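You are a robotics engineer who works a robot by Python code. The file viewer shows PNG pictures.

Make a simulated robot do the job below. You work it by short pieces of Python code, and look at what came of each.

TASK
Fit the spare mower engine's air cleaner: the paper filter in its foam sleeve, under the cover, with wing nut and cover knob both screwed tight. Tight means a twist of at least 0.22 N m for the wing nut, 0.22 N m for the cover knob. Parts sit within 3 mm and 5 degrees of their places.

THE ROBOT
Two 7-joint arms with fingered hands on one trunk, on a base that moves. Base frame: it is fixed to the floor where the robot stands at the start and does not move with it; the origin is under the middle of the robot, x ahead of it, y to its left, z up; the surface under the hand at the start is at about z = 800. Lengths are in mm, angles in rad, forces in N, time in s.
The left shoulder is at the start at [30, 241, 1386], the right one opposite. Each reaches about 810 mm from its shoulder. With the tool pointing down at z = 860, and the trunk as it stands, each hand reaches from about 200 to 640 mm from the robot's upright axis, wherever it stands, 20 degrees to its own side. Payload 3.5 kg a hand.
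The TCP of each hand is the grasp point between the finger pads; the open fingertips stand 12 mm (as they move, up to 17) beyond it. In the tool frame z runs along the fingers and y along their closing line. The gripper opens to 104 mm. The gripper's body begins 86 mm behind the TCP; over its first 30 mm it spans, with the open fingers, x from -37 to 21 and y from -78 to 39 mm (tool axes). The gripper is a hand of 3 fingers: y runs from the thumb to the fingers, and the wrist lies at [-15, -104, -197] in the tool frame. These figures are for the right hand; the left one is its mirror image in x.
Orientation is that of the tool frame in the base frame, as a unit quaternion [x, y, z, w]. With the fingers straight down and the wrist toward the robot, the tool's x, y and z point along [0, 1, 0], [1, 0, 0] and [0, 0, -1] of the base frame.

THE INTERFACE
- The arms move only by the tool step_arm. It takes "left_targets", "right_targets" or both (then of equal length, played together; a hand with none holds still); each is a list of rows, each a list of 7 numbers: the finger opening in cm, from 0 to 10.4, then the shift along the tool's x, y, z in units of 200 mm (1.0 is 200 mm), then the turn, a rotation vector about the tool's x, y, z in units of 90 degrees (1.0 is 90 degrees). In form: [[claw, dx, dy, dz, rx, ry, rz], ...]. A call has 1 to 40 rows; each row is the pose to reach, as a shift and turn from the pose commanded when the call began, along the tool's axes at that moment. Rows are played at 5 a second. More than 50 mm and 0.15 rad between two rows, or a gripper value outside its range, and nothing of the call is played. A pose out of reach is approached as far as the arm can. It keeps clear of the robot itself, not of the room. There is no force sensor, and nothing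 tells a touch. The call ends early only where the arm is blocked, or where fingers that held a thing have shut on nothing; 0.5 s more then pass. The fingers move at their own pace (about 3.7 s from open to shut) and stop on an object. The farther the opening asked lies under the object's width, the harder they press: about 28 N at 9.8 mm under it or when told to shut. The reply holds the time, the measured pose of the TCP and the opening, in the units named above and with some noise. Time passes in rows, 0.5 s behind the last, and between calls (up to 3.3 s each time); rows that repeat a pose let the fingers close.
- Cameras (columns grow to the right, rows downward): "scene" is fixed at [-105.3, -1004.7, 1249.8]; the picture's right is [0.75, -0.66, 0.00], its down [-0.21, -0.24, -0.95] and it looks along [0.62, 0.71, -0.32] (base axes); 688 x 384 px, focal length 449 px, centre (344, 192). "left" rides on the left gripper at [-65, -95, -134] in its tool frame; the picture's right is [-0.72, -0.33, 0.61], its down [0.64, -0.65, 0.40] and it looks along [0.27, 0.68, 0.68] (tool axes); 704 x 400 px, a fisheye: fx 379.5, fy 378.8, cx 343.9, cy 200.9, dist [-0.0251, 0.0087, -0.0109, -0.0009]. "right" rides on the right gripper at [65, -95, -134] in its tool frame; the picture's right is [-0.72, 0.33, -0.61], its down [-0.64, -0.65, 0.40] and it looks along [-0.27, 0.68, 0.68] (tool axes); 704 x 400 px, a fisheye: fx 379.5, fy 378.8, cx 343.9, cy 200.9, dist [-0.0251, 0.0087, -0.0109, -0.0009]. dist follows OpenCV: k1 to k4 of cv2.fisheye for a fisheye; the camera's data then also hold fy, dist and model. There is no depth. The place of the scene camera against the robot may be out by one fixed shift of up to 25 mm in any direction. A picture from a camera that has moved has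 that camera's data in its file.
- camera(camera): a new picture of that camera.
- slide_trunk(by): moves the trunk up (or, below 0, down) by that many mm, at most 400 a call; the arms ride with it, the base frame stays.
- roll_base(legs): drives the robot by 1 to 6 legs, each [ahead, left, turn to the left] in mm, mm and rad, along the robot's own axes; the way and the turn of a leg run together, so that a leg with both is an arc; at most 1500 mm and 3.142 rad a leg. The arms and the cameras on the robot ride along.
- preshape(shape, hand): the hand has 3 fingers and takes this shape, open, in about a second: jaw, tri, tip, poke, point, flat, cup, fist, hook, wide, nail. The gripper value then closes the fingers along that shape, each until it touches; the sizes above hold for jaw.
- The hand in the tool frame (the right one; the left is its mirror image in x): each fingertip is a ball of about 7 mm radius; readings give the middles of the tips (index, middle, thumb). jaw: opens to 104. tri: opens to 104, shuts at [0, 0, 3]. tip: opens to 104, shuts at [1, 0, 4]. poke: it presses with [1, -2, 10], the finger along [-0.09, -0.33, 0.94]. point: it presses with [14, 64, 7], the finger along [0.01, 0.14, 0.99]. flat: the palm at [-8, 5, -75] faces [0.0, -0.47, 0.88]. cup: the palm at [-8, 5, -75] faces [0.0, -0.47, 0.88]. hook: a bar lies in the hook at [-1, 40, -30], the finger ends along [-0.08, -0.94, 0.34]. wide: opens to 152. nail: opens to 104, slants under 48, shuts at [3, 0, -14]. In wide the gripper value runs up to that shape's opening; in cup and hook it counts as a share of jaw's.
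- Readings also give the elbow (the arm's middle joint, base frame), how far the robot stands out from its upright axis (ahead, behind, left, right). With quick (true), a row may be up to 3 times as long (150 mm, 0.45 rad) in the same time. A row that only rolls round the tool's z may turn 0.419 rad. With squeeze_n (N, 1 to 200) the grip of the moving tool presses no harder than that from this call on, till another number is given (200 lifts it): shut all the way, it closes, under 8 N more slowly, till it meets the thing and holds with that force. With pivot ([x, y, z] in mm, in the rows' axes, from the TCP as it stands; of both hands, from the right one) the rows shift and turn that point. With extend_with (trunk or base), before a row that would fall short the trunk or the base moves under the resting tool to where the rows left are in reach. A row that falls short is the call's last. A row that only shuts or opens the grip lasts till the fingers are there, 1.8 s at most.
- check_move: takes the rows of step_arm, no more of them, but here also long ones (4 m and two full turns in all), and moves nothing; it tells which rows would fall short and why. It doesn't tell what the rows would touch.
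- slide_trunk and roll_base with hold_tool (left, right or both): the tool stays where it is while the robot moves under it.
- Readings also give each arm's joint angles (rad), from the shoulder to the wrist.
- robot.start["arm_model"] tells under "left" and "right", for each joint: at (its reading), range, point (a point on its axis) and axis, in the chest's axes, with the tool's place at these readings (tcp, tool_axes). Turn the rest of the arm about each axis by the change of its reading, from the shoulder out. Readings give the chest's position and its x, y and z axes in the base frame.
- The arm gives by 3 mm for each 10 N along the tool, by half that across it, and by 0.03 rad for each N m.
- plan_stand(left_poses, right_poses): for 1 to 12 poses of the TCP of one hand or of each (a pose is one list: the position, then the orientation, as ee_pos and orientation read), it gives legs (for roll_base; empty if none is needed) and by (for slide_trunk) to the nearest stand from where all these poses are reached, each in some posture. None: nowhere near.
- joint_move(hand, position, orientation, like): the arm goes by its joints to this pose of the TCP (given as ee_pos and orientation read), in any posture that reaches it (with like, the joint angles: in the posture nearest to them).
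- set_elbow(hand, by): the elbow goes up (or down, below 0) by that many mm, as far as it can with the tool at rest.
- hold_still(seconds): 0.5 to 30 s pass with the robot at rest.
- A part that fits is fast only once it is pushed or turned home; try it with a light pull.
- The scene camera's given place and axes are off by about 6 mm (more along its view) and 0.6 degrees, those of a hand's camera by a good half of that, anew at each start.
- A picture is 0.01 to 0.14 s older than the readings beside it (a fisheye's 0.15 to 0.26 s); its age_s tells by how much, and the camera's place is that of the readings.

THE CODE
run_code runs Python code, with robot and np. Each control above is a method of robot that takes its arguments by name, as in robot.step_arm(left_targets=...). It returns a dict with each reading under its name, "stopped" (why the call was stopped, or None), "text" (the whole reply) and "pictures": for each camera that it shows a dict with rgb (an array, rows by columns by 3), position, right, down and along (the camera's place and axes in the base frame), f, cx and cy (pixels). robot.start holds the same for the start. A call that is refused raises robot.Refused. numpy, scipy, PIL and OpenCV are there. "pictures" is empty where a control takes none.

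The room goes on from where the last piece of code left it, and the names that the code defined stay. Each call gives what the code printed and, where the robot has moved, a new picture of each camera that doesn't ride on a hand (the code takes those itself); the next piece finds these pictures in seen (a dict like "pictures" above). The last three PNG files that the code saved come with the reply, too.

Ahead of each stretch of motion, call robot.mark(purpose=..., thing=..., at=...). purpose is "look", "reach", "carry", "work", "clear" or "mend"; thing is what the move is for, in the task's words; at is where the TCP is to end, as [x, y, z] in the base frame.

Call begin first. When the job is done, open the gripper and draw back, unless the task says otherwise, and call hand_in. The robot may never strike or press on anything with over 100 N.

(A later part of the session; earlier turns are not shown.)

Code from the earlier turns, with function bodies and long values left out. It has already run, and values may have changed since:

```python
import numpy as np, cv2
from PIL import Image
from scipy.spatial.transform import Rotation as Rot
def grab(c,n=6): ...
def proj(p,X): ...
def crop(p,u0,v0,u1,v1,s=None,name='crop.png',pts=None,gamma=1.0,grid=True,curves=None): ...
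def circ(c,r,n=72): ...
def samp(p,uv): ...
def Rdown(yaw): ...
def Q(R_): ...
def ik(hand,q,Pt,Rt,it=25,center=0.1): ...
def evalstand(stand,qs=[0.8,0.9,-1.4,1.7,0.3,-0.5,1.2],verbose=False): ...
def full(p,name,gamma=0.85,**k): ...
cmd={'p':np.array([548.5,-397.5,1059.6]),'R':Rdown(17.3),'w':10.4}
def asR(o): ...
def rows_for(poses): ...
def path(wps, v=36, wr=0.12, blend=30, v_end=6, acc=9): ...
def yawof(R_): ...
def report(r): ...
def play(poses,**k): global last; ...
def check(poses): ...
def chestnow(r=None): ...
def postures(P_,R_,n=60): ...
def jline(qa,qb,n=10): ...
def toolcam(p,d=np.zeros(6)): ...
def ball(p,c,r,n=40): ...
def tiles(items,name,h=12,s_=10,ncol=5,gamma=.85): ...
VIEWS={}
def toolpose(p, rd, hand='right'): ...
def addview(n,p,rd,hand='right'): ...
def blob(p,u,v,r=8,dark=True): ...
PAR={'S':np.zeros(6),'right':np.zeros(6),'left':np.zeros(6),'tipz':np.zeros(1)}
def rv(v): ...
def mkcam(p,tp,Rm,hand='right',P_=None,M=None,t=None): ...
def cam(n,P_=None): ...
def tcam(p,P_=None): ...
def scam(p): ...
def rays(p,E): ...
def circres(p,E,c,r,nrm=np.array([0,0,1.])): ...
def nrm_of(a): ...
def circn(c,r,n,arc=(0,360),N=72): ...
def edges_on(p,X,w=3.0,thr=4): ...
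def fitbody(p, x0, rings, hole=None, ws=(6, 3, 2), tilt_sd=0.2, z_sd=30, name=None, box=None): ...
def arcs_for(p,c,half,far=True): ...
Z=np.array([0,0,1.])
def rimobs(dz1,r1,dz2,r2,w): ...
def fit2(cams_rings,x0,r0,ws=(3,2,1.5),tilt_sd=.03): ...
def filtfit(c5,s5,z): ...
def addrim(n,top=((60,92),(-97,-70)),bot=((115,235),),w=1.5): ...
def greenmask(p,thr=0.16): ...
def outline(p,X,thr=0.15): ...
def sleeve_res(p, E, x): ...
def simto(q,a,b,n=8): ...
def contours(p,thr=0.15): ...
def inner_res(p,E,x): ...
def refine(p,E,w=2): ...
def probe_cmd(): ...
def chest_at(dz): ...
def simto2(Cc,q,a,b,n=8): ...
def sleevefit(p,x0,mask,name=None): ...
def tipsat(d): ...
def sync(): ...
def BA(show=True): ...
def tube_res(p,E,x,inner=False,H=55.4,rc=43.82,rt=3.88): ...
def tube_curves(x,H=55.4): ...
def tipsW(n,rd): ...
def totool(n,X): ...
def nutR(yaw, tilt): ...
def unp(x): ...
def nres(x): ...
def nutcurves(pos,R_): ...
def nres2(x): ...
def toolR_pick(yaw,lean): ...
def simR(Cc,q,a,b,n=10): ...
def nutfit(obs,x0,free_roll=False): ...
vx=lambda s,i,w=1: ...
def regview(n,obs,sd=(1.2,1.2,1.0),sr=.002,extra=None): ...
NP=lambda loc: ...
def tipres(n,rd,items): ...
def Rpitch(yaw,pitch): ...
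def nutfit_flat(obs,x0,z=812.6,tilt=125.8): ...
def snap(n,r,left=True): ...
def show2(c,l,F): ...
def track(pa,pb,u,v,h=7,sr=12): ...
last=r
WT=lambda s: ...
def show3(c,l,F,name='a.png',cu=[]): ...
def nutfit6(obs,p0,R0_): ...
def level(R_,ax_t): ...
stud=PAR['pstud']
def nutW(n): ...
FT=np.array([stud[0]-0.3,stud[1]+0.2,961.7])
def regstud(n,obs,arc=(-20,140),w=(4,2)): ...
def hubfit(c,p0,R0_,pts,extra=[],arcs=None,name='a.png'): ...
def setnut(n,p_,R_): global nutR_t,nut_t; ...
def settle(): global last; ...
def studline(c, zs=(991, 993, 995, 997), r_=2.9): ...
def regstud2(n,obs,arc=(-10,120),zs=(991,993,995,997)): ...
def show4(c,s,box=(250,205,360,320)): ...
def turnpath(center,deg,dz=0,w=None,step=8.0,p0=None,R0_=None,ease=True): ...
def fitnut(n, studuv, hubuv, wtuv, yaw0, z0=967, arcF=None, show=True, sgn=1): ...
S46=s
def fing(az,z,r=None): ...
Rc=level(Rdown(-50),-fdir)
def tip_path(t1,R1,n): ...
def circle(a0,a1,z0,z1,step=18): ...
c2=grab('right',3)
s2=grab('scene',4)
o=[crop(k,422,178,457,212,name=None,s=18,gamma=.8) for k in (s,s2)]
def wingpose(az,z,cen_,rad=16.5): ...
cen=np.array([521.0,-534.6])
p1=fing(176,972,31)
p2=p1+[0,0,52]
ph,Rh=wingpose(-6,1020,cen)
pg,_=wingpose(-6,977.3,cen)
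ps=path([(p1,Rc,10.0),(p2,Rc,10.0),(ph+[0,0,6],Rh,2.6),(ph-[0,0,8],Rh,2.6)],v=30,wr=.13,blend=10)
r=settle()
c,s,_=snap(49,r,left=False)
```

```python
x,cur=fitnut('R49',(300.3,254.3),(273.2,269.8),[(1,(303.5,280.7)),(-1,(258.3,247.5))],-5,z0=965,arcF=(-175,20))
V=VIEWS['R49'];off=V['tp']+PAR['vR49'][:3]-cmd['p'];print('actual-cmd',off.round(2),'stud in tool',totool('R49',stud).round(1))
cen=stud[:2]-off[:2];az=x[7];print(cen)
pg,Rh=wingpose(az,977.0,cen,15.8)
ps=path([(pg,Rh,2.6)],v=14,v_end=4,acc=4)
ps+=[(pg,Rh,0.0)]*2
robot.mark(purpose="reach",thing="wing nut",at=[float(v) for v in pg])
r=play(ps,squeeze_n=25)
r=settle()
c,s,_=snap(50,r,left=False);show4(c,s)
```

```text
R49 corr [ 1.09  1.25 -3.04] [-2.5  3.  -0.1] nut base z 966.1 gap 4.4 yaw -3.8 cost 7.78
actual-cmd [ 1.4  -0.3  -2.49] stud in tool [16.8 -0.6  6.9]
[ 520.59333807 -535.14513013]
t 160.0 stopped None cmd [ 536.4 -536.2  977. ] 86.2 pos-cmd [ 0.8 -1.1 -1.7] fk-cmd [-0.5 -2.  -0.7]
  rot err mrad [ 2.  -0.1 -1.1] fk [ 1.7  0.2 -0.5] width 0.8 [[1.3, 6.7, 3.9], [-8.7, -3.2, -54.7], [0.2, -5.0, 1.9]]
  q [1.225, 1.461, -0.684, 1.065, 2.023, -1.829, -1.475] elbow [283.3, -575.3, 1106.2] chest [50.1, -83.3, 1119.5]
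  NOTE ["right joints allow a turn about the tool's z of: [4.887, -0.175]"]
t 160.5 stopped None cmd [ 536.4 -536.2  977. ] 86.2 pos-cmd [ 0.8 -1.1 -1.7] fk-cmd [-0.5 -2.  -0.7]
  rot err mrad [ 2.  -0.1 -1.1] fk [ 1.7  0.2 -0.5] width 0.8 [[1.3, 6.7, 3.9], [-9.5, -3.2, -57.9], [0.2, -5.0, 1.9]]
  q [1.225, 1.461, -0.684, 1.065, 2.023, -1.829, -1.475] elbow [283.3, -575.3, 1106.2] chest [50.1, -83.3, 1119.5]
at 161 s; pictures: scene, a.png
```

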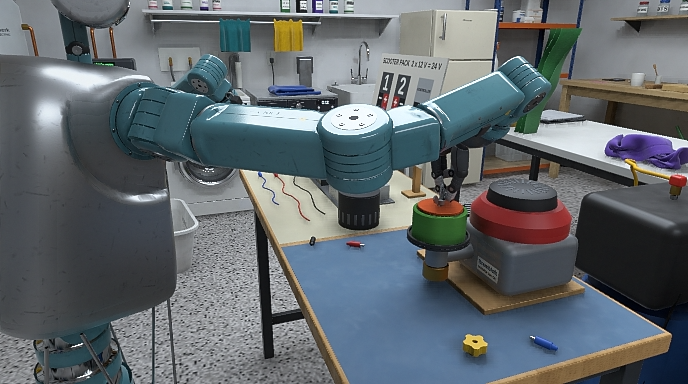

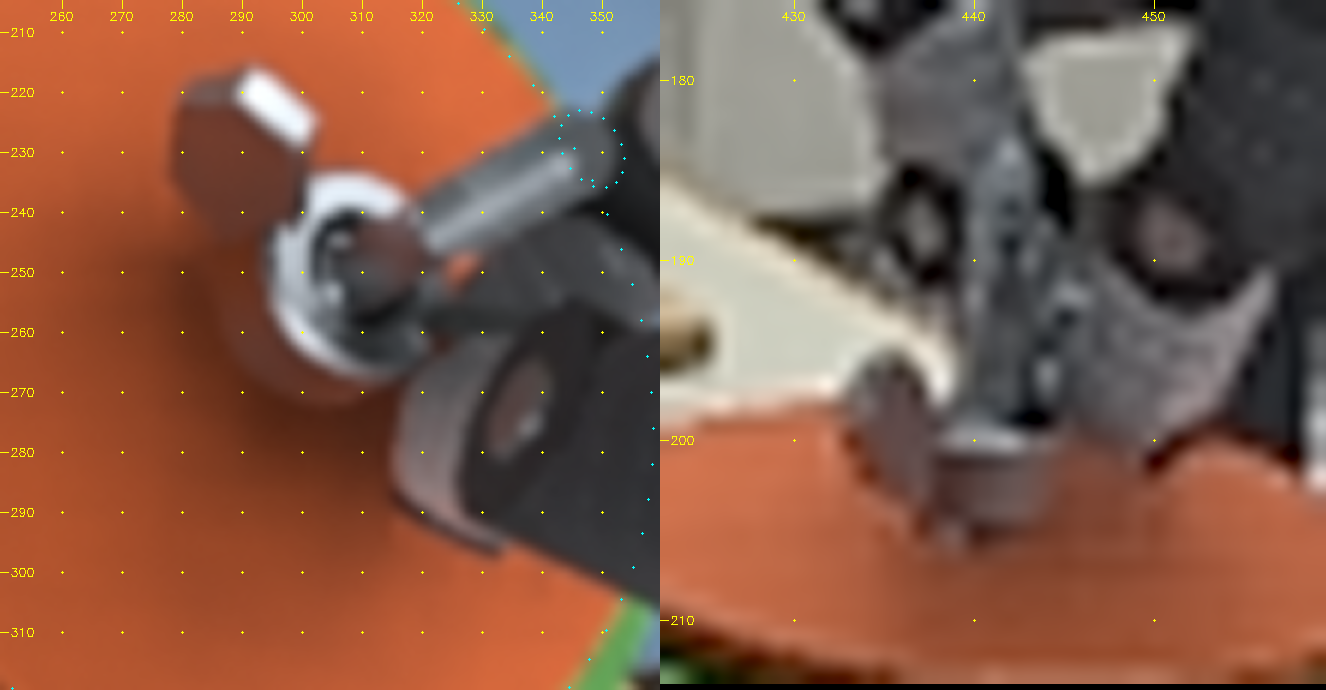

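```python
cen=np.array([520.9,-534.8])
ps=turnpath(cen,-40,0)
robot.mark(purpose="work",thing="wing nut",at=[float(v) for v in ps[-1][0]])
r=play(ps)
r=settle()
c,s,_=snap(51,r,left=False);show4(c,s)
```

```text
t 162.3 stopped None cmd [ 531.8 -545.8  977. ] 46.2 pos-cmd [ 0.6  0.3 -1.8] fk-cmd [ 0.9 -1.9  0.2]
  rot err mrad [0.7 1.9 0.7] fk [ 0.8 -0.2  2.3] width 0.7 [[1.4, 7.5, 4.5], [-9.5, -3.2, -57.9], [0.2, -5.0, 1.9]]
  q [1.065, 1.861, -0.904, 1.48, 2.269, -1.141, -0.939] elbow [191.8, -600.4, 1170.7] chest [51.7, -84.0, 1120.0]
  NOTE ["right joints allow a turn about the tool's z of: [4.189, -0.873]"]
t 162.8 stopped None cmd [ 531.8 -545.8  977. ] 46.2 pos-cmd [ 0.7  0.3 -1.8] fk-cmd [ 0.5 -2.2 -0.6]
  rot err mrad [0.7 1.9 0.7] fk [0.7 1.8 1.9] width 0.7 [[1.4, 7.5, 4.5], [-9.5, -3.2, -57.9], [0.2, -5.0, 1.9]]
  q [1.065, 1.861, -0.906, 1.48, 2.269, -1.141, -0.939] elbow [191.8, -600.4, 1170.7] chest [51.7, -84.1, 1120.0]
at 163 s; pictures: scene, a.png
```

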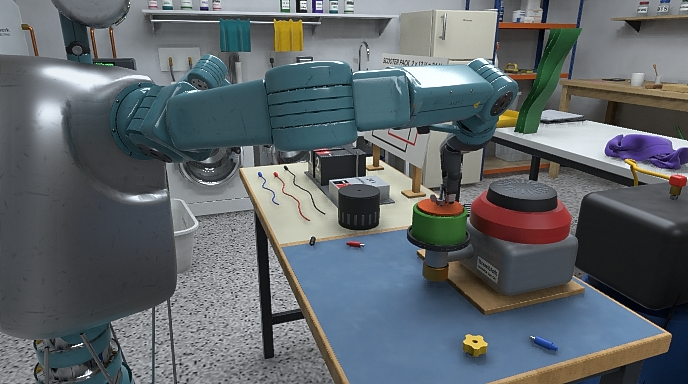

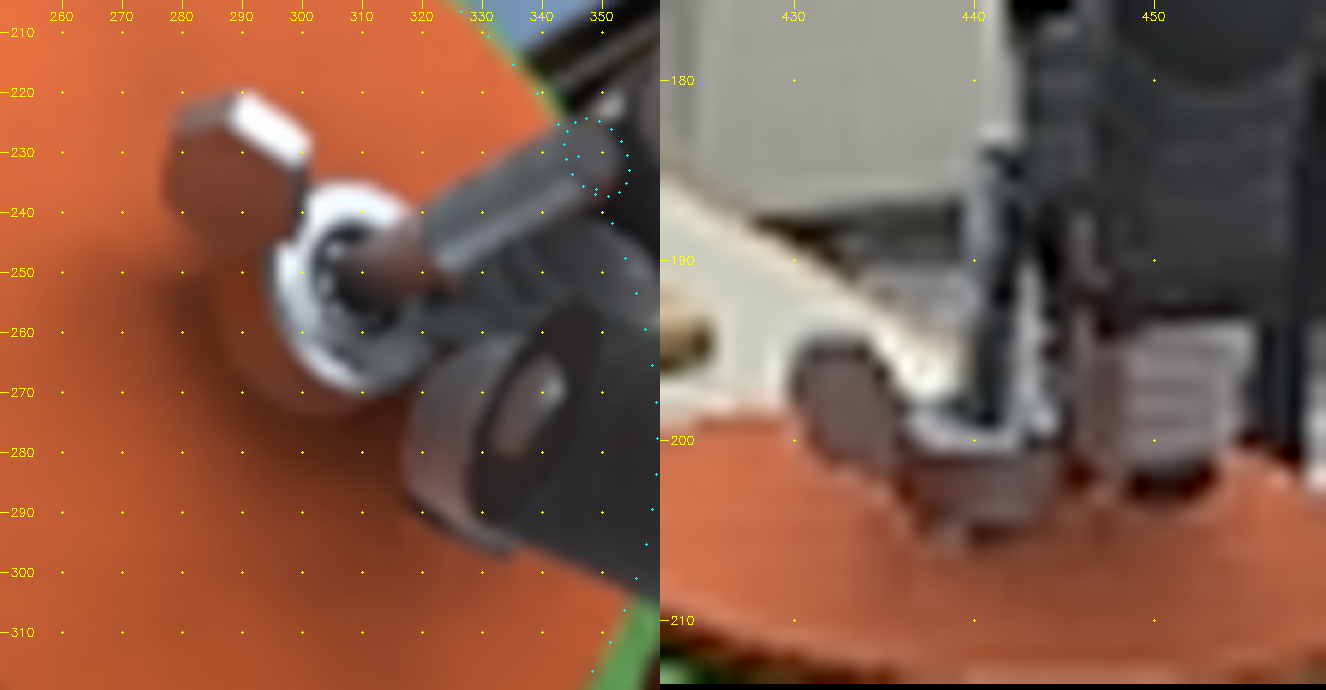

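```python
def loaded(r):
    F=np.array(r['right_fingertips']);d=cmd['R'].T@(np.array(r['right_ee_pos'])-cmd['p'])
    print('   give along tool y: arm %.1f index %.1f thumb %.1f'%(d[1],F[0,1],F[2,1]))
    return r['stopped'] or F[0,1]>9.5 or d[1]>3
ps=turnpath(cen,-205,0,step=9);check(ps)
robot.mark(purpose="work",thing="wing nut",at=[float(v) for v in ps[-1][0]])
r=play(turnpath(cen,-105,0,step=8.4))
if not loaded(r):
    ps=turnpath(cen,-100,0,step=8.4)
    if robot.check_move(right_targets=rows_for(ps))['text'].startswith('every'):
        r=play(ps);loaded(r)
r=settle()
c,s,_=snap(52,r,left=False);show4(c,s)
```

```text
right hand would fall short: row 22, 23, 24, 25 (row 22: joint 3, 6 at its end (1 is at the shoulder); short by 2.0 mm and 1.379 rad; another posture of the arm reaches the last pose; with extend_with the robot looks for a place from which the rows are in reach)
right fingertips at the last pose, as now bent (base frame): [[509.0, -524.0, 973.0], [515.0, -511.0, 1035.0], [520.0, -519.0, 975.0]]
t 166.0 stopped None cmd [ 507.4 -542.5  977. ] -58.8 pos-cmd [ 0.6 -1.4 -0.9] fk-cmd [ 0.3 -2.7 -0.9]
  rot err mrad [ 0.5 -1.9 -5.4] fk [ 0.5 -2.6 -7. ] width 0.2 [[1.9, 5.6, 4.4], [-8.9, -1.5, -58.0], [0.5, -4.5, 1.9]]
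  q [0.37, 2.299, -0.527, 2.087, 1.381, -1.052, 1.827] elbow [205.9, -529.7, 1305.5] chest [51.7, -84.3, 1119.5]
  NOTE ["right joints allow a turn about the tool's z of: [2.269, -2.793]"]
   give along tool y: arm 1.5 index 5.6 thumb -4.5
t 169.1 stopped None cmd [ 515.6 -520.2  977. ] -158.8 pos-cmd [-0.9 -1.6 -1.1] fk-cmd [-1.1 -3.  -1.1]
  rot err mrad [-1.6  8.3  0.5] fk [-1.1  9.4  1.1] width 0.3 [[1.9, 5.6, 4.4], [-8.9, -1.5, -58.0], [0.9, -5.1, 2.3]]
  q [-0.421, 2.346, -0.019, 1.292, 2.283, -1.766, 2.861] elbow [343.4, -468.2, 1270.4] chest [51.3, -84.3, 1119.9]
  NOTE ["right joints allow a turn about the tool's z of: [0.524, -4.538]"]
   give along tool y: arm 1.5 index 5.6 thumb -5.1
t 169.6 stopped None cmd [ 515.6 -520.2  977. ] -158.8 pos-cmd [-0.9 -1.5 -1.1] fk-cmd [-0.9 -3.3 -0.8]
  rot err mrad [-1.6  8.3  0.5] fk [-1.6  7.8 -0. ] width 0.3 [[1.9, 5.6, 4.4], [-8.9, -1.5, -58.0], [0.9, -5.1, 2.3]]
  q [-0.421, 2.346, -0.019, 1.29, 2.283, -1.766, 2.861] elbow [343.4, -468.2, 1270.4] chest [51.2, -84.3, 1119.9]
at 170 s; pictures: scene, a.png
```

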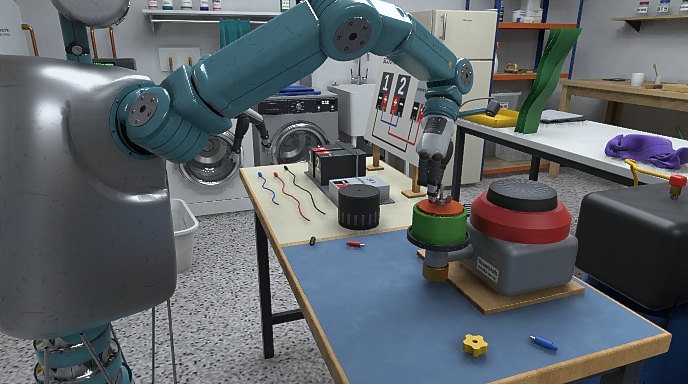

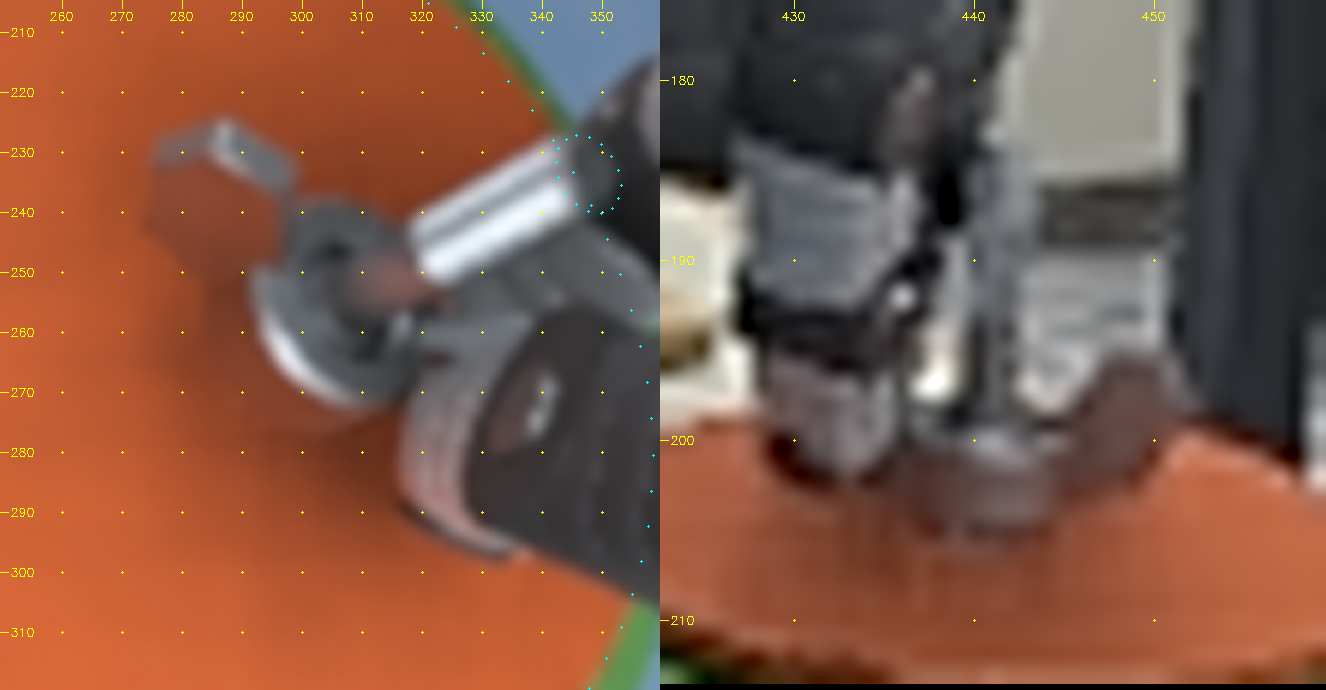

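```python
x,cur=fitnut('R52',(347.5,232.5),(307,255),(291.8,230.5),-62,z0=964.5)
S52=s
o=[crop(cam('R52'),265,212,360,292,name=None,gamma=.8,s=7,curves=k) for k in (None,cur)]
Image.fromarray(np.hstack(o)).save('a.png')
o=[crop(k,430,188,456,212,name=None,s=24,gamma=.8) for k in (S46,S52)]
Image.fromarray(np.hstack(o)).save('b.png')
for k in (S46,S52):
    print(np.round(k['rgb'][191:208,448:450].mean(1)).astype(int).T)
    print(np.round(k['rgb'][195:211,439:443].mean(1)).astype(int).T)
```

```text
R52 corr [-1.07  0.63 -2.03] [ 2.4 -6.1 -0.1] nut base z 963.96 gap 2.26 yaw -60.5 cost 9.38
[[119 124  81 128  72  71  75  76  76  76  81 115 140 144 144 145 144]
 [120 125  82 127  66  60  61  60  58  53  45  61  70  68  66  67  66]
 [121 127  85 130  68  61  61  60  57  50  38  47  50  44  41  42  40]]
[[ 71  76  50  31 130  92  76  81  84  67  70  89 100 109 115 119]
 [ 69  76  53  34 129  85  62  65  68  49  45  50  47  49  51  52]
 [ 69  76  54  37 133  87  62  65  67  48  41  40  31  29  30  30]]
[[122 124  95 140 102  65  76  79  77  80  79  81 119 146 143 146 146]
 [123 125  96 140  97  51  56  55  53  53  48  38  59  74  66  68  67]
 [124 127  98 140  96  50  53  52  49  49  42  28  42  52  41  42  42]]
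[[ 77  75  74  48  49 107  93  74  79  84  69  93 102 112 117 116]
 [ 74  72  73  48  49 103  83  56  59  62  41  52  49  52  55  52]
 [ 72  69  71  48  52 106  83  54  56  59  36  42  33  33  33  30]]
at 170 s; pictures: a.png, b.png
```

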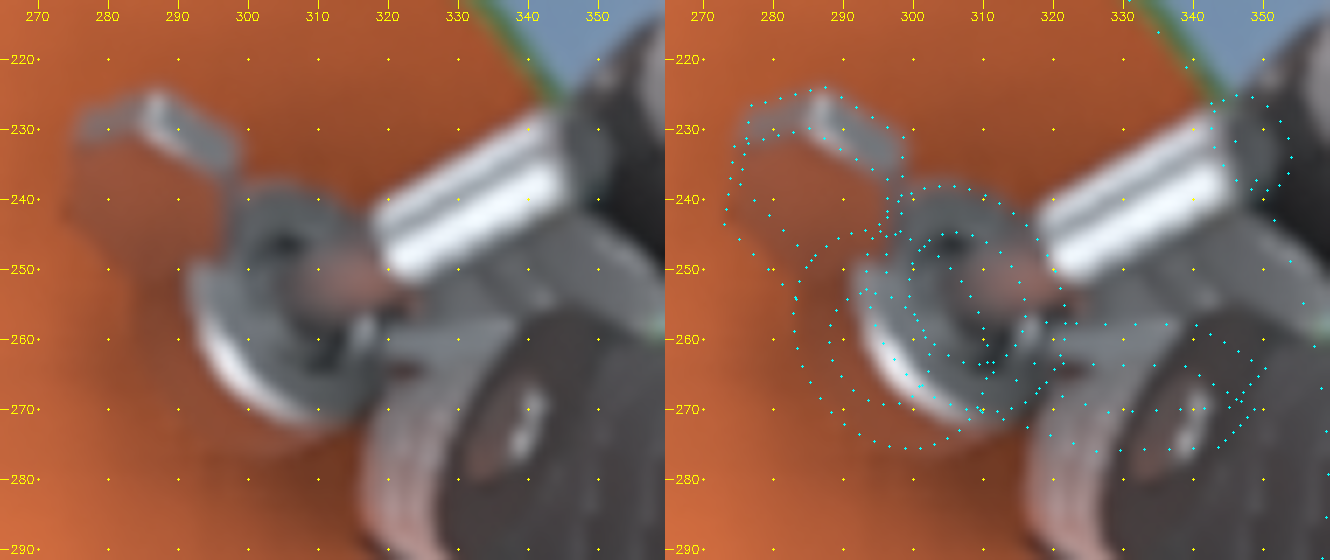

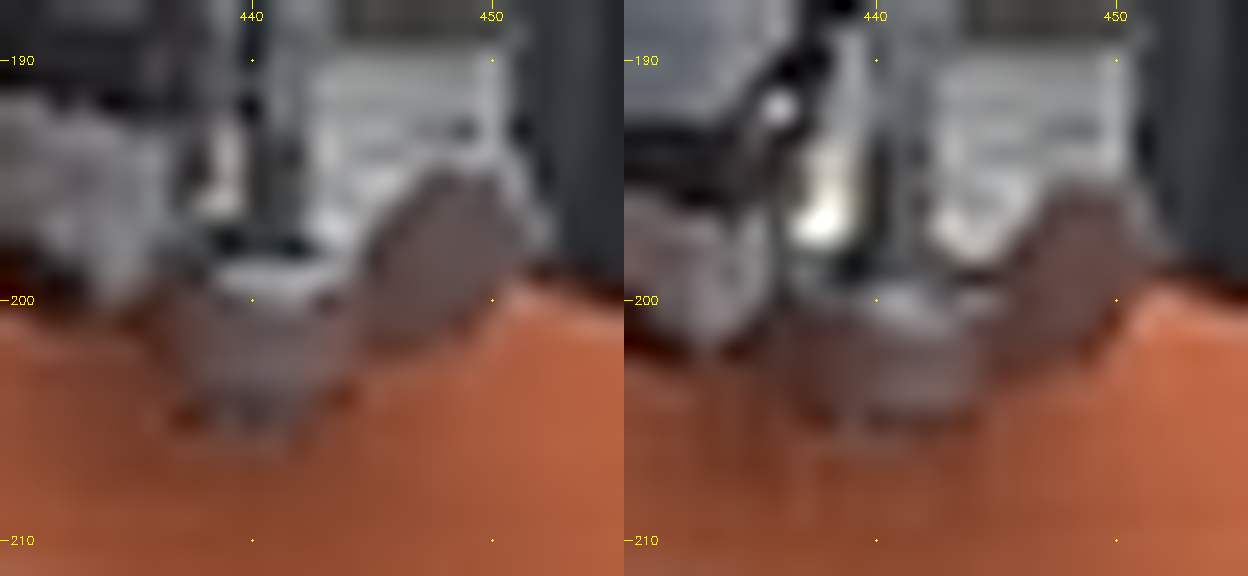

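```python
cen=np.array([521.0,-534.5])
def comp(yaw): return np.array([np.interp(yaw,[-165,-70],[2.3,0]),0,0])
def wp(yaw,z,rad,w):
    p,R_=wingpose(yaw-90,z,cen,rad);return (p+comp(yaw),R_,w)
def eased(a,step):
    ss=np.linspace(0,a,300);vv=np.minimum(step,np.sqrt((step*.3)**2+2*step*.35*np.minimum(ss,a-ss)))
    T=np.r_[0,np.cumsum(np.diff(ss)/(0.5*(vv[1:]+vv[:-1])))];n=int(np.ceil(T[-1]-1e-6))
    return np.interp(np.linspace(0,T[-1],n+1)[1:],T,ss)
def regrip(y0,y1,z,rad=15.8):
    ps=[(cmd['p'],cmd['R'],3.2),wp(y0,z,rad+5,3.2)]
    for s_ in eased(y1-y0,14):
        ps.append(wp(y0+s_,z,rad+9*min(1,(y1-y0-s_)/18),3.2))
    return ps+[wp(y1,z,rad,0.0)]*2
def stroke(y0,y1,z0,z1,rad=15.8,step=10):
    return [wp(y0-s_,z0+(z1-z0)*s_/(y0-y1),rad,0.0) for s_ in eased(y0-y1,step)]
def okay(ps):
    t=robot.check_move(right_targets=rows_for(ps))['text']
    if not t.startswith('every'): print(t)
    return t.startswith('every')
ps=regrip(-158.8,29.5,976.3);print(len(ps))
if okay(ps):
    robot.mark(purpose="reach",thing="wing nut",at=[float(v) for v in ps[-1][0]])
    r=play(ps);loaded(r)
    c,s,_=snap(53,r,left=False);show4(c,s)
```

```text
19
right hand would fall short: row 16, 17, 18, 19 (row 16: joint 5, 7 at its end (1 is at the shoulder); short by 4.0 mm and 2.443 rad; another posture of the arm reaches the last pose; with extend_with the robot looks for a place from which the rows are in reach)
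right fingertips at the last pose, as now bent (base frame): [[533.0, -544.0, 973.0], [531.0, -558.0, 1035.0], [524.0, -551.0, 975.0]]
at 170 s; pictures: scene
```

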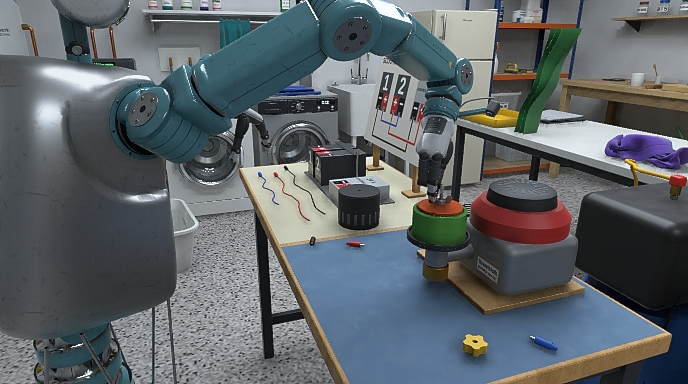

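```python
def rows_for(poses):
    rows=[];prev=np.zeros(3)
    for p,R_,w in poses:
        d=cmd['R'].T@(np.array(p)-cmd['p'])/200;v=Rot.from_matrix(cmd['R'].T@R_).as_rotvec();a=np.linalg.norm(v)
        if a>1e-6:
            v2=v*(a-2*np.pi)/a
            if np.linalg.norm(v2-prev)<np.linalg.norm(v-prev): v=v2
        prev=v
        rows.append([float(w),*map(float,d),*map(float,v/(np.pi/2))])
    return rows
if okay(ps):
    robot.mark(purpose="reach",thing="wing nut",at=[float(v) for v in ps[-1][0]])
    r=play(ps);loaded(r)
    c,s,_=snap(53,r,left=False);show4(c,s)
```

```text
Traceback (most recent call last):
  File "code113", line 13, in <module>
    r=play(ps);loaded(r)
  File "code12", line 41, in play
    r=robot.step_arm(right_targets=rows_for(poses),**k)
Refused: row 4 steps farther than a row can; nothing moved
at 170 s; pictures: scene
```

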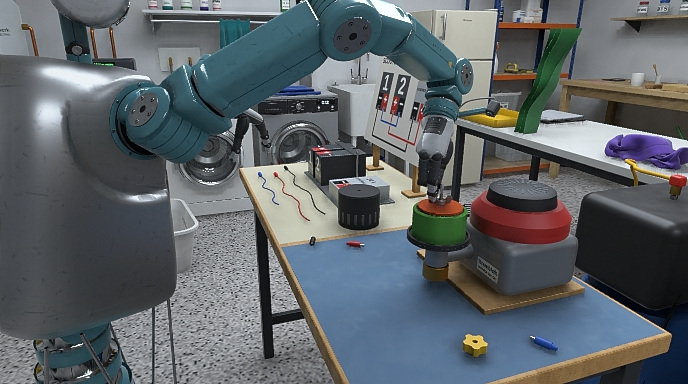

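```python
def regrip(y0,y1,z,rad=15.8):
    ps=[(cmd['p'],cmd['R'],3.2),wp(y0,z,rad+5,3.2)]
    for s_ in eased(y1-y0,8.4):
        ps.append(wp(y0+s_,z,rad+9*min(1,(y1-y0-s_)/18),3.2))
    return ps+[wp(y1,z,rad,0.0)]*2
def stroke(y0,y1,z0,z1,rad=15.8,step=8.4):
    return [wp(y0-s_,z0+(z1-z0)*s_/(y0-y1),rad,0.0) for s_ in eased(y0-y1,step)]
ps=regrip(-158.8,29.5,976.3);print(len(ps))
if okay(ps):
    robot.mark(purpose="reach",thing="wing nut",at=[float(v) for v in ps[-1][0]])
    r=play(ps);loaded(r)
    c,s,_=snap(53,r,left=False);show4(c,s)
```

```text
28
t 177.9 stopped None cmd [ 528.8 -548.3  976.3] 29.5 pos-cmd [-0.9 -0.1  0.9] fk-cmd [ 0.1 -3.3  1.7]
  rot err mrad [2.7 0.7 4.2] fk [1.  1.7 2.7] width 0.2 [[0.5, 6.3, 4.4], [-8.5, -3.9, -50.4], [-0.4, -6.5, 2.7]]
  q [1.133, 1.955, -0.995, 1.642, 2.135, -0.958, -0.583] elbow [165.3, -600.5, 1183.3] chest [51.4, -84.1, 1119.9]
  NOTE ["right joints allow a turn about the tool's z of: [3.84, -1.222]"]
   give along tool y: arm -0.8 index 6.3 thumb -6.5
at 178 s; pictures: scene, a.png
```

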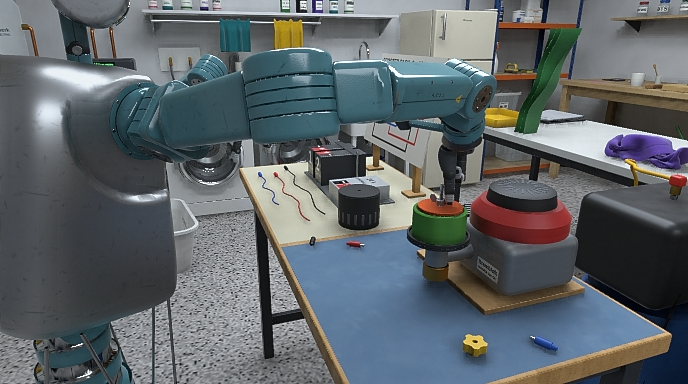

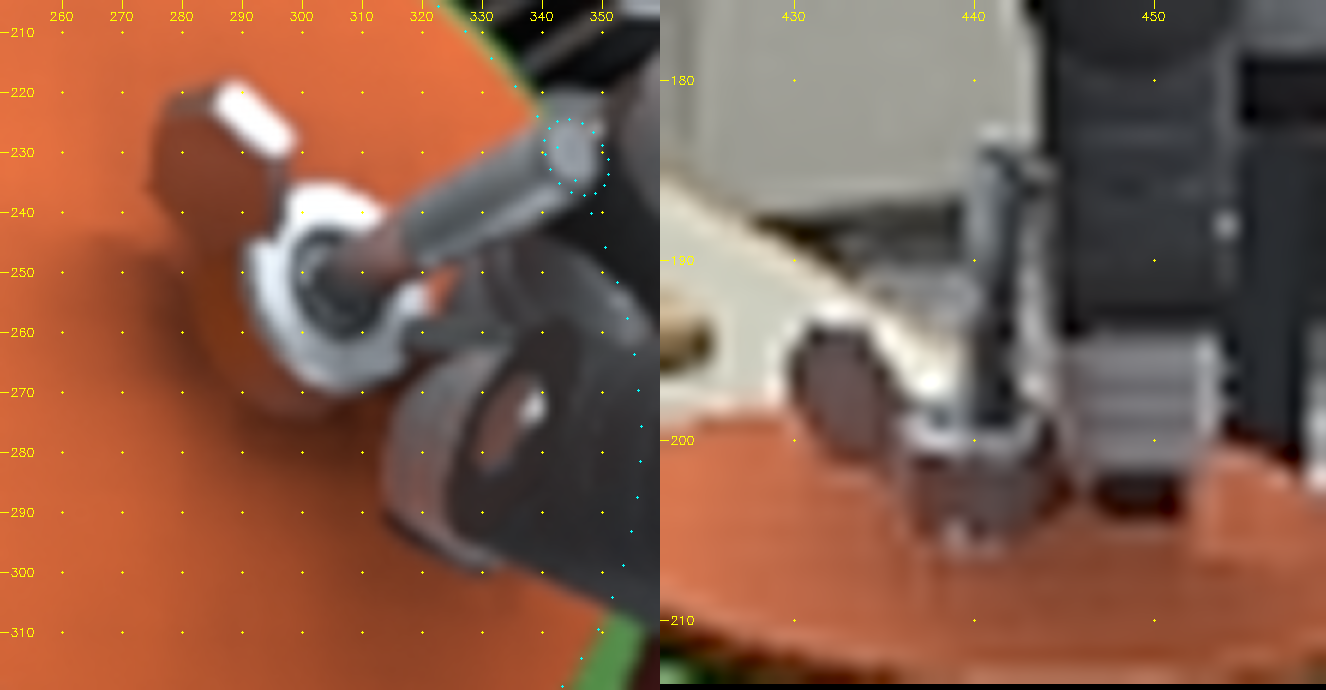

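```python
SS={46:S46,52:S52,53:s}
def dostroke(y0,y1,z0,z1):
    ym=(y0+y1)/2;zm=(z0+z1)/2
    robot.mark(purpose="work",thing="wing nut",at=[float(v) for v in wp(y1,z1,15.8,0)[0]])
    for a,b,za,zb in [(y0,ym,z0,zm),(ym,y1,zm,z1)]:
        ps=stroke(a,b,za,zb)
        if not okay(ps): return True
        r=play(ps)
        if loaded(r): return True
    return False
print(dostroke(29.5,-156,975.6,975.0))
c,s,_=snap(54,last,left=False);show4(c,s);SS[54]=s
```

```text
t 180.9 stopped None cmd [ 506.9 -541.6  975.3] -63.2 pos-cmd [ 0.5 -1.9  1.7] fk-cmd [ 0.8 -2.9  2.4]
  rot err mrad [ 4.8 -3.  -2.6] fk [ 3.  -2.8  1.1] width 0.2 [[0.5, 6.3, 4.4], [-7.9, -3.1, -58.1], [-0.1, -5.7, 2.3]]
  q [0.36, 2.274, -0.489, 2.073, 1.396, -1.126, 1.873] elbow [210.0, -535.2, 1304.5] chest [51.7, -84.1, 1119.6]
  NOTE ["right joints allow a turn about the tool's z of: [2.269, -2.967]"]
   give along tool y: arm 1.9 index 6.3 thumb -5.7
t 183.8 stopped None cmd [ 516.7 -520.1  975. ] -156.0 pos-cmd [-2.  -0.1  1.7] fk-cmd [-3.6 -1.5  2.1]
  rot err mrad [-2.3  3.9 -3. ] fk [-2.6  6.2 -4.8] width 0.2 [[1.0, 5.0, 4.7], [-7.9, -3.1, -58.1], [-0.1, -5.7, 2.3]]
  q [-0.407, 2.358, -0.035, 1.318, 2.271, -1.744, 2.833] elbow [345.2, -466.6, 1274.0] chest [49.8, -82.6, 1120.5]
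  NOTE ["right joints allow a turn about the tool's z of: [0.524, -4.538]"]
   give along tool y: arm 1.8 index 5.0 thumb -5.7
False
at 184 s; pictures: scene, a.png
```

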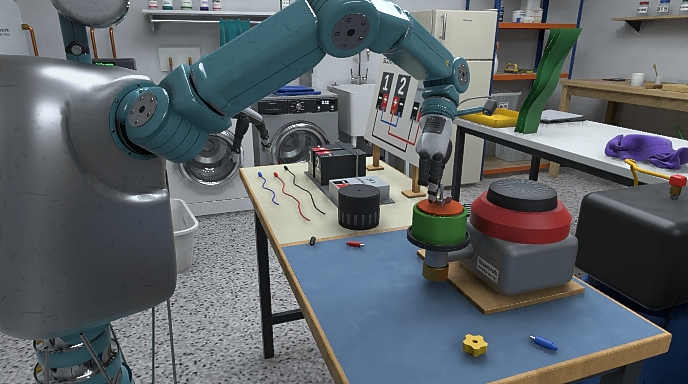

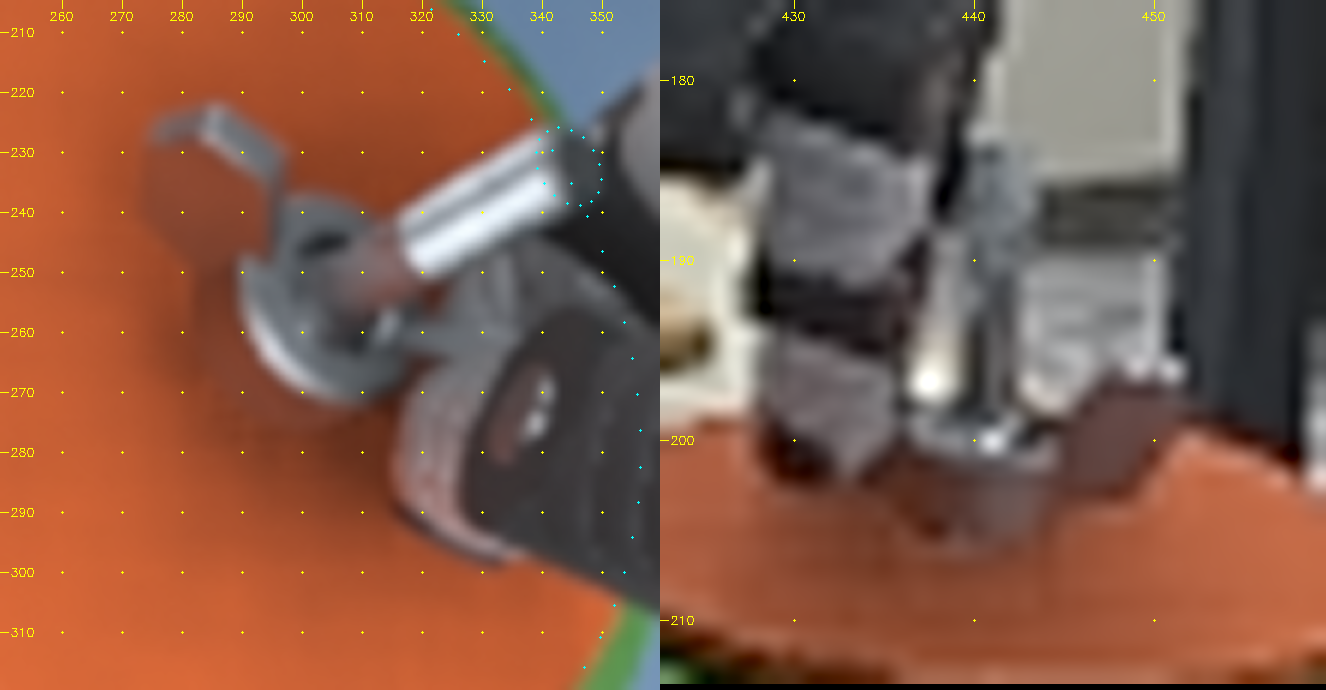

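```python
x,cur=fitnut('R54',(345,231.8),(304.5,254.3),(289.7,227.5),-62,z0=963.5)
def comp(yaw): return np.array([np.interp(yaw,[-165,-70],[1.4,0]),0,0])
y1=x[7]+90
ps=regrip(-156,y1,974.6)
if okay(ps) and 15<y1<45:
    robot.mark(purpose="reach",thing="wing nut",at=[float(v) for v in ps[-1][0]])
    r=play(ps)
    c,s,_=snap(55,r,left=False);show4(c,s);SS[55]=s;Image.open('a.png').save('b.png')
    if not loaded(r) and r['right_width']<3:
        print(dostroke(y1,-156,974.4,974.0))
        c,s,_=snap(56,last,left=False);show4(c,s);SS[56]=s
```

```text
R54 corr [-0.28  0.26 -1.38] [ 2.2 -6.3 -0. ] nut base z 963.08 gap 1.38 yaw -64.1 cost 7.81
t 192.7 stopped None cmd [ 527.9 -548.7  974.6] 25.9 pos-cmd [-0.4 -1.7 -0.2] fk-cmd [ 0.5 -0.3  0.8]
  rot err mrad [ 3.4 -2.1  2. ] fk [ 3.2 -1.4  3.9] width 0.2 [[1.4, 5.9, 3.9], [-9.4, -3.3, -51.5], [-0.5, -5.3, 1.7]]
  q [1.107, 1.981, -0.998, 1.681, 2.115, -0.899, -0.506] elbow [160.0, -601.2, 1187.0] chest [51.2, -82.2, 1119.6]
  NOTE ["right joints allow a turn about the tool's z of: [3.84, -1.222]"]
   give along tool y: arm -1.1 index 5.9 thumb -5.3
t 196.0 stopped None cmd [ 506.7 -541.2  974.2] -65.1 pos-cmd [ 1.  -1.   0.6] fk-cmd [ 0.6 -0.9  1.4]
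  rot err mrad [-1.5 -2.4 -2. ] fk [-1.1 -4.2 -1.7] width 0.2 [[2.7, 5.9, 3.8], [-8.2, -2.1, -57.7], [-0.4, -6.3, 2.5]]
  q [0.309, 2.306, -0.476, 2.072, 1.415, -1.107, 1.922] elbow [218.2, -526.4, 1306.9] chest [51.5, -82.5, 1119.6]
  NOTE ["right joints allow a turn about the tool's z of: [2.094, -2.967]"]
   give along tool y: arm 1.4 index 5.9 thumb -6.3
t 198.9 stopped None cmd [ 515.8 -520.1  974. ] -156.0 pos-cmd [-1.2 -0.2  0.2] fk-cmd [-1.1 -0.1  0.9]
  rot err mrad [ 0.5  4.4 -1.3] fk [ 2.9  4.5 -2.8] width 0.2 [[2.7, 5.9, 3.8], [-9.0, -2.5, -58.6], [-0.4, -6.3, 2.5]]
  q [-0.408, 2.361, -0.038, 1.319, 2.278, -1.737, 2.829] elbow [346.5, -465.4, 1271.7] chest [51.0, -82.5, 1119.7]
  NOTE ["right joints allow a turn about the tool's z of: [0.524, -4.538]"]
   give along tool y: arm 1.2 index 5.9 thumb -6.3
False
at 199 s; pictures: scene, b.png, a.png
```

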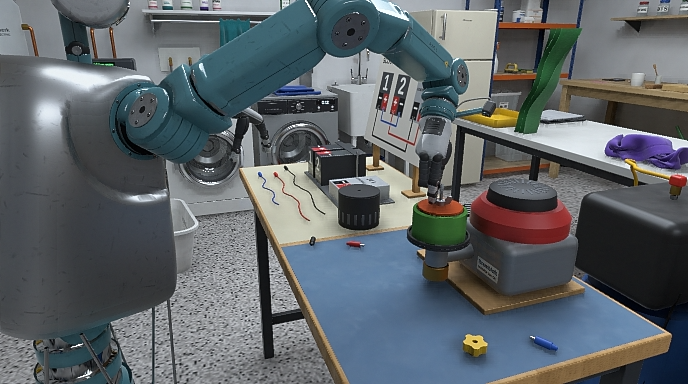

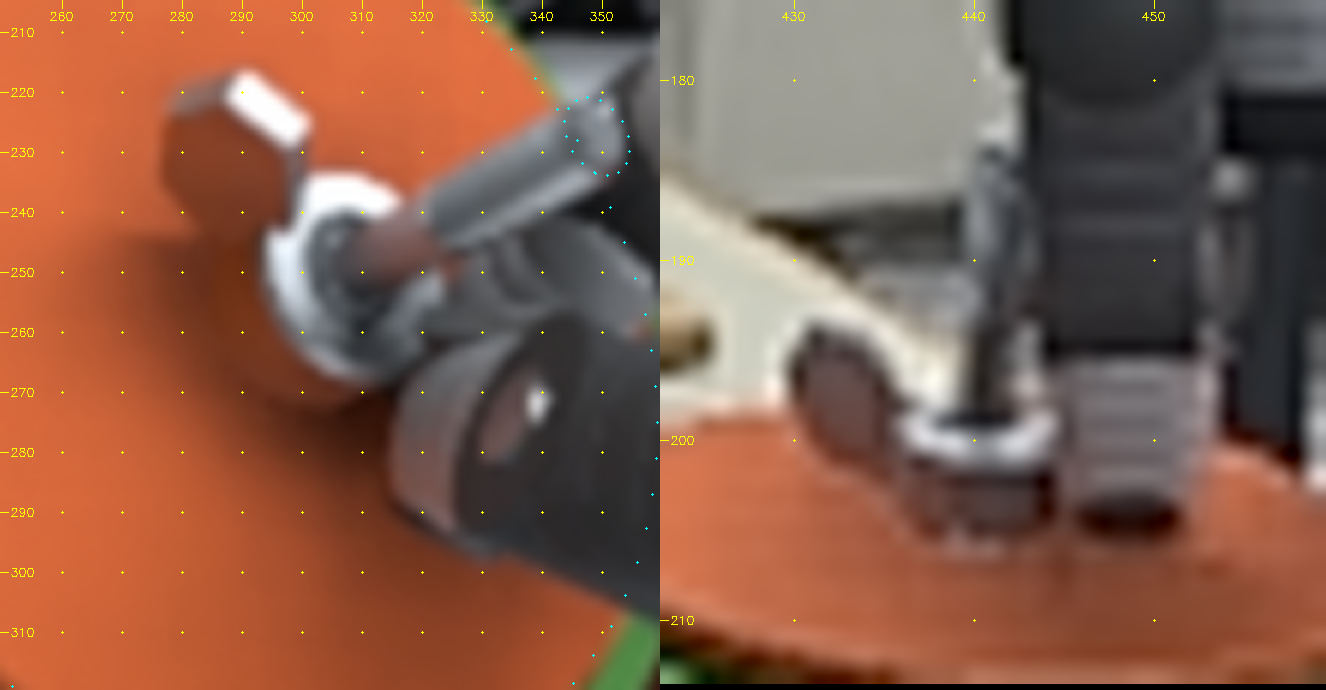

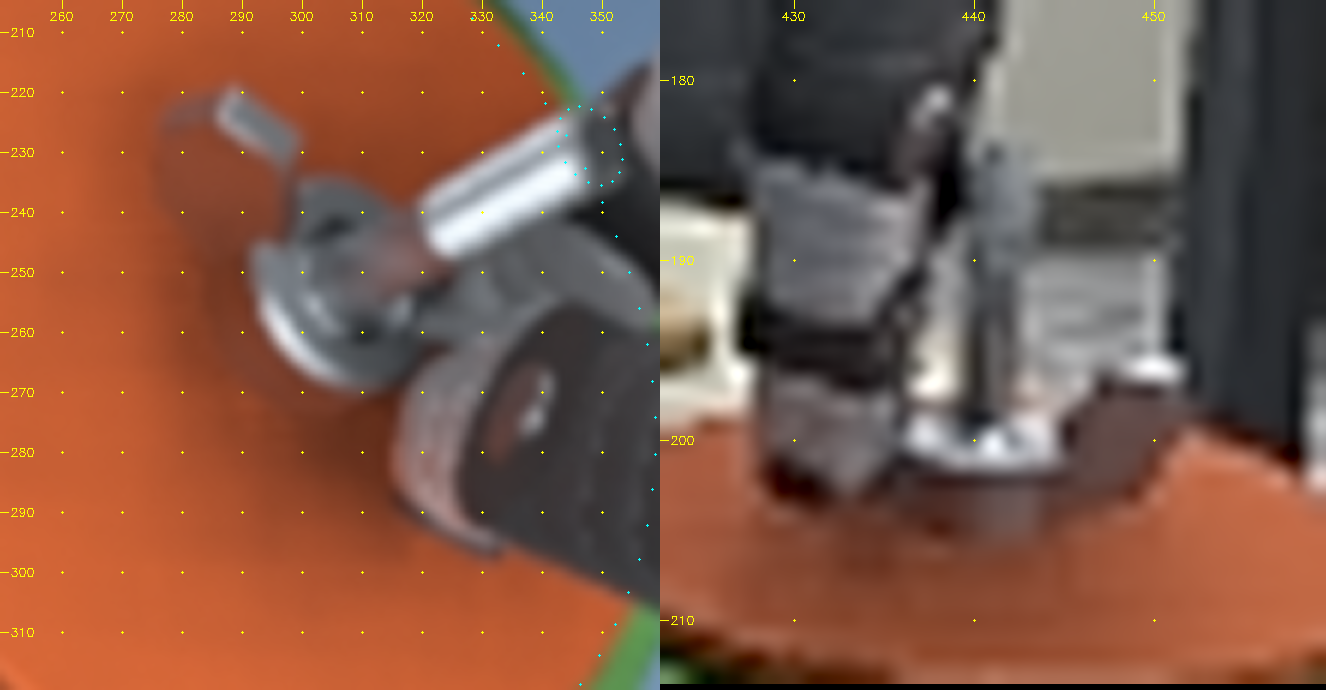

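```python
x53,_=fitnut('R53',(344.8,230),(305.3,252.3),(292,224.7),120,z0=963.5,arcF=(-165,10))
x55,_=fitnut('R55',(349,227),(308.5,250.5),(294.3,222.8),116,z0=963.5,arcF=(-165,10))
x,cur=fitnut('R56',(348.5,228.3),(307,251.8),(292.5,225.8),-62,z0=963)
o=[crop(SS[k],428,180,456,210,name=None,s=12,gamma=.8) for k in (46,52,54,56)];o2=[crop(SS[k],428,180,456,210,name=None,s=12,gamma=.8) for k in (53,55,53,55)]
Image.fromarray(np.vstack([np.hstack(o),np.hstack(o2)])).save('b.png')
# profile along the stud in the hand camera, rectified
o=[]
for n in ['R44','R45','R46','R48','R49','R52','R53','R54','R55','R56']:
    cc=cam(n);d=stud-cc['position'];sx=np.cross(d,Z);sx/=np.linalg.norm(sx)
    U,Hh=np.meshgrid(np.arange(-9,9,.125),np.arange(1008,950,-.125));X=np.r_[stud[:2],0]+U[...,None]*sx+Hh[...,None]*Z
    im=samp(cc,proj(cc,X.reshape(-1,3))).reshape(*U.shape,3);im=np.ascontiguousarray((255*(np.clip(im,0,255)/255)**.75).astype(np.uint8))
    for z in range(955,1006,5): cv2.line(im,(0,int((1008-z)*8)),(6,int((1008-z)*8)),(255,255,0));cv2.putText(im,str(z),(7,int((1008-z)*8)+3),0,.3,(255,255,0))
    cv2.putText(im,n,(60,12),0,.45,(0,255,255));o.append(im)
Image.fromarray(np.hstack(o)).save('a.png')
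```

```text
R53 corr [ 0.97 -0.3  -0.67] [ 1.2  2.2 -0.1] nut base z 964.53 gap 2.83 yaw 119.3 cost 5.9
R55 corr [ 0.86 -0.06 -0.84] [ 0.3  1.8 -0.1] nut base z 963.31 gap 1.61 yaw 115.1 cost 5.58
R56 corr [-0.49  0.1  -1.91] [  2.9 -10.9  -0. ] nut base z 963.11 gap 1.41 yaw -60.8 cost 10.15
at 199 s; pictures: b.png, a.png
```

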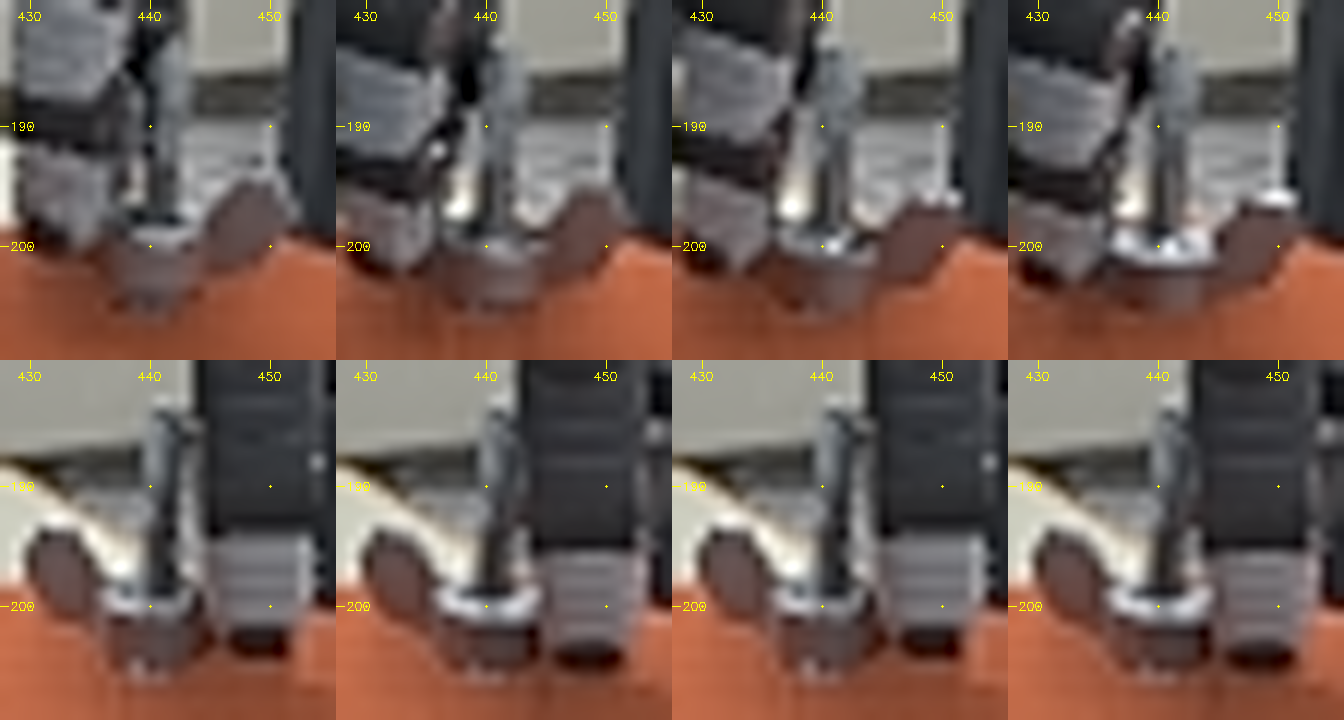

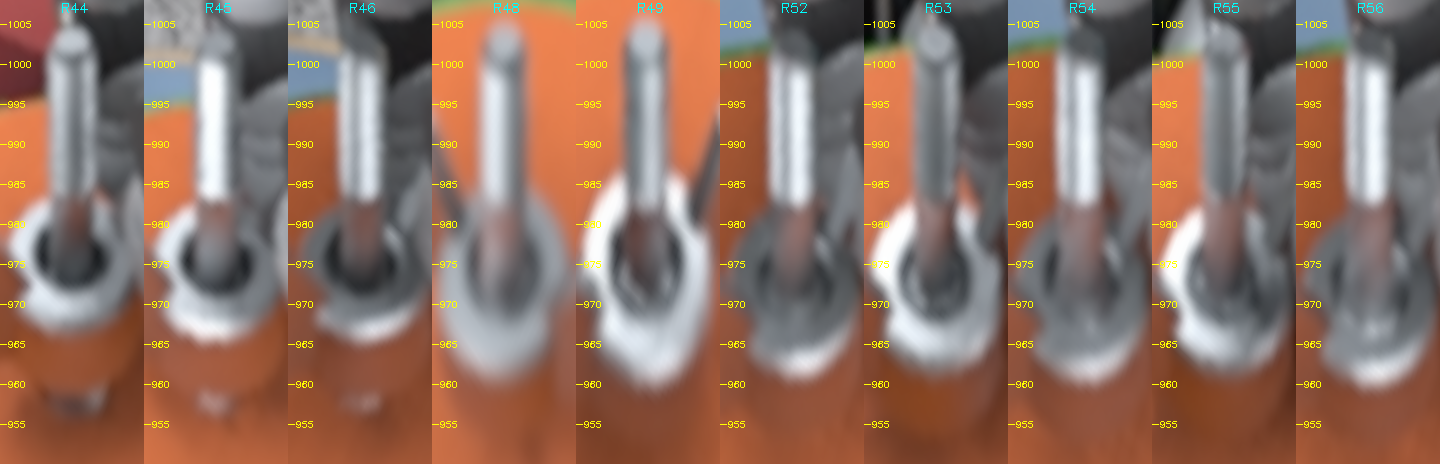

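```python
y1=x[7]+90
ps=regrip(-156,y1,974.2)
if okay(ps) and 15<y1<45:
    robot.mark(purpose="reach",thing="wing nut",at=[float(v) for v in ps[-1][0]])
    r=play(ps)
    c,s,_=snap(57,r,left=False);show4(c,s);SS[57]=s;Image.open('a.png').save('b.png')
    if not loaded(r) and r['right_width']<3:
        print(dostroke(y1,-156,974.1,973.6))
        c,s,_=snap(58,last,left=False);show4(c,s);SS[58]=s
```

```text
t 207.9 stopped None cmd [ 528.7 -548.3  974.2] 29.2 pos-cmd [-0.3 -0.7  0.3] fk-cmd [-0.4  0.  -0.1]
  rot err mrad [ 2.4 -3.7 -3.1] fk [ 4.5 -2.  -0.4] width 0.2 [[0.8, 6.1, 3.9], [-9.1, -2.5, -54.0], [-0.4, -6.1, 2.2]]
  q [1.122, 1.963, -1.005, 1.656, 2.142, -0.929, -0.578] elbow [163.4, -599.2, 1182.8] chest [51.0, -82.3, 1119.8]
  NOTE ["right joints allow a turn about the tool's z of: [3.84, -1.222]"]
   give along tool y: arm -0.6 index 6.1 thumb -6.1
t 210.9 stopped None cmd [ 506.9 -541.6  973.8] -63.4 pos-cmd [ 0.1 -0.5  0.6] fk-cmd [ 0.  -1.8 -0.8]
  rot err mrad [ 0.9 -3.9  0.4] fk [ 0.1 -4.9  1.5] width 0.2 [[1.7, 7.7, 3.9], [-8.8, -2.4, -59.2], [-0.7, -4.4, 3.5]]
  q [0.326, 2.307, -0.497, 2.08, 1.401, -1.082, 1.899] elbow [212.9, -525.9, 1307.9] chest [51.5, -83.2, 1118.2]
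  NOTE ["right joints allow a turn about the tool's z of: [2.269, -2.967]"]
   give along tool y: arm 0.5 index 7.7 thumb -4.4
t 213.8 stopped None cmd [ 515.8 -520.1  973.6] -156.0 pos-cmd [-1.1 -0.   0.1] fk-cmd [-2.2 -1.   0.1]
  rot err mrad [-1.2  5.5 -3. ] fk [-1.7  5.5 -5. ] width 0.2 [[1.9, 7.4, 2.8], [-8.8, -2.4, -59.2], [-0.7, -4.4, 3.5]]
  q [-0.412, 2.361, -0.037, 1.318, 2.276, -1.737, 2.833] elbow [346.2, -465.6, 1272.6] chest [49.8, -82.9, 1119.2]
  NOTE ["right joints allow a turn about the tool's z of: [0.524, -4.538]"]
   give along tool y: arm 1.1 index 7.4 thumb -4.4
False
at 214 s; pictures: scene, b.png, a.png
```

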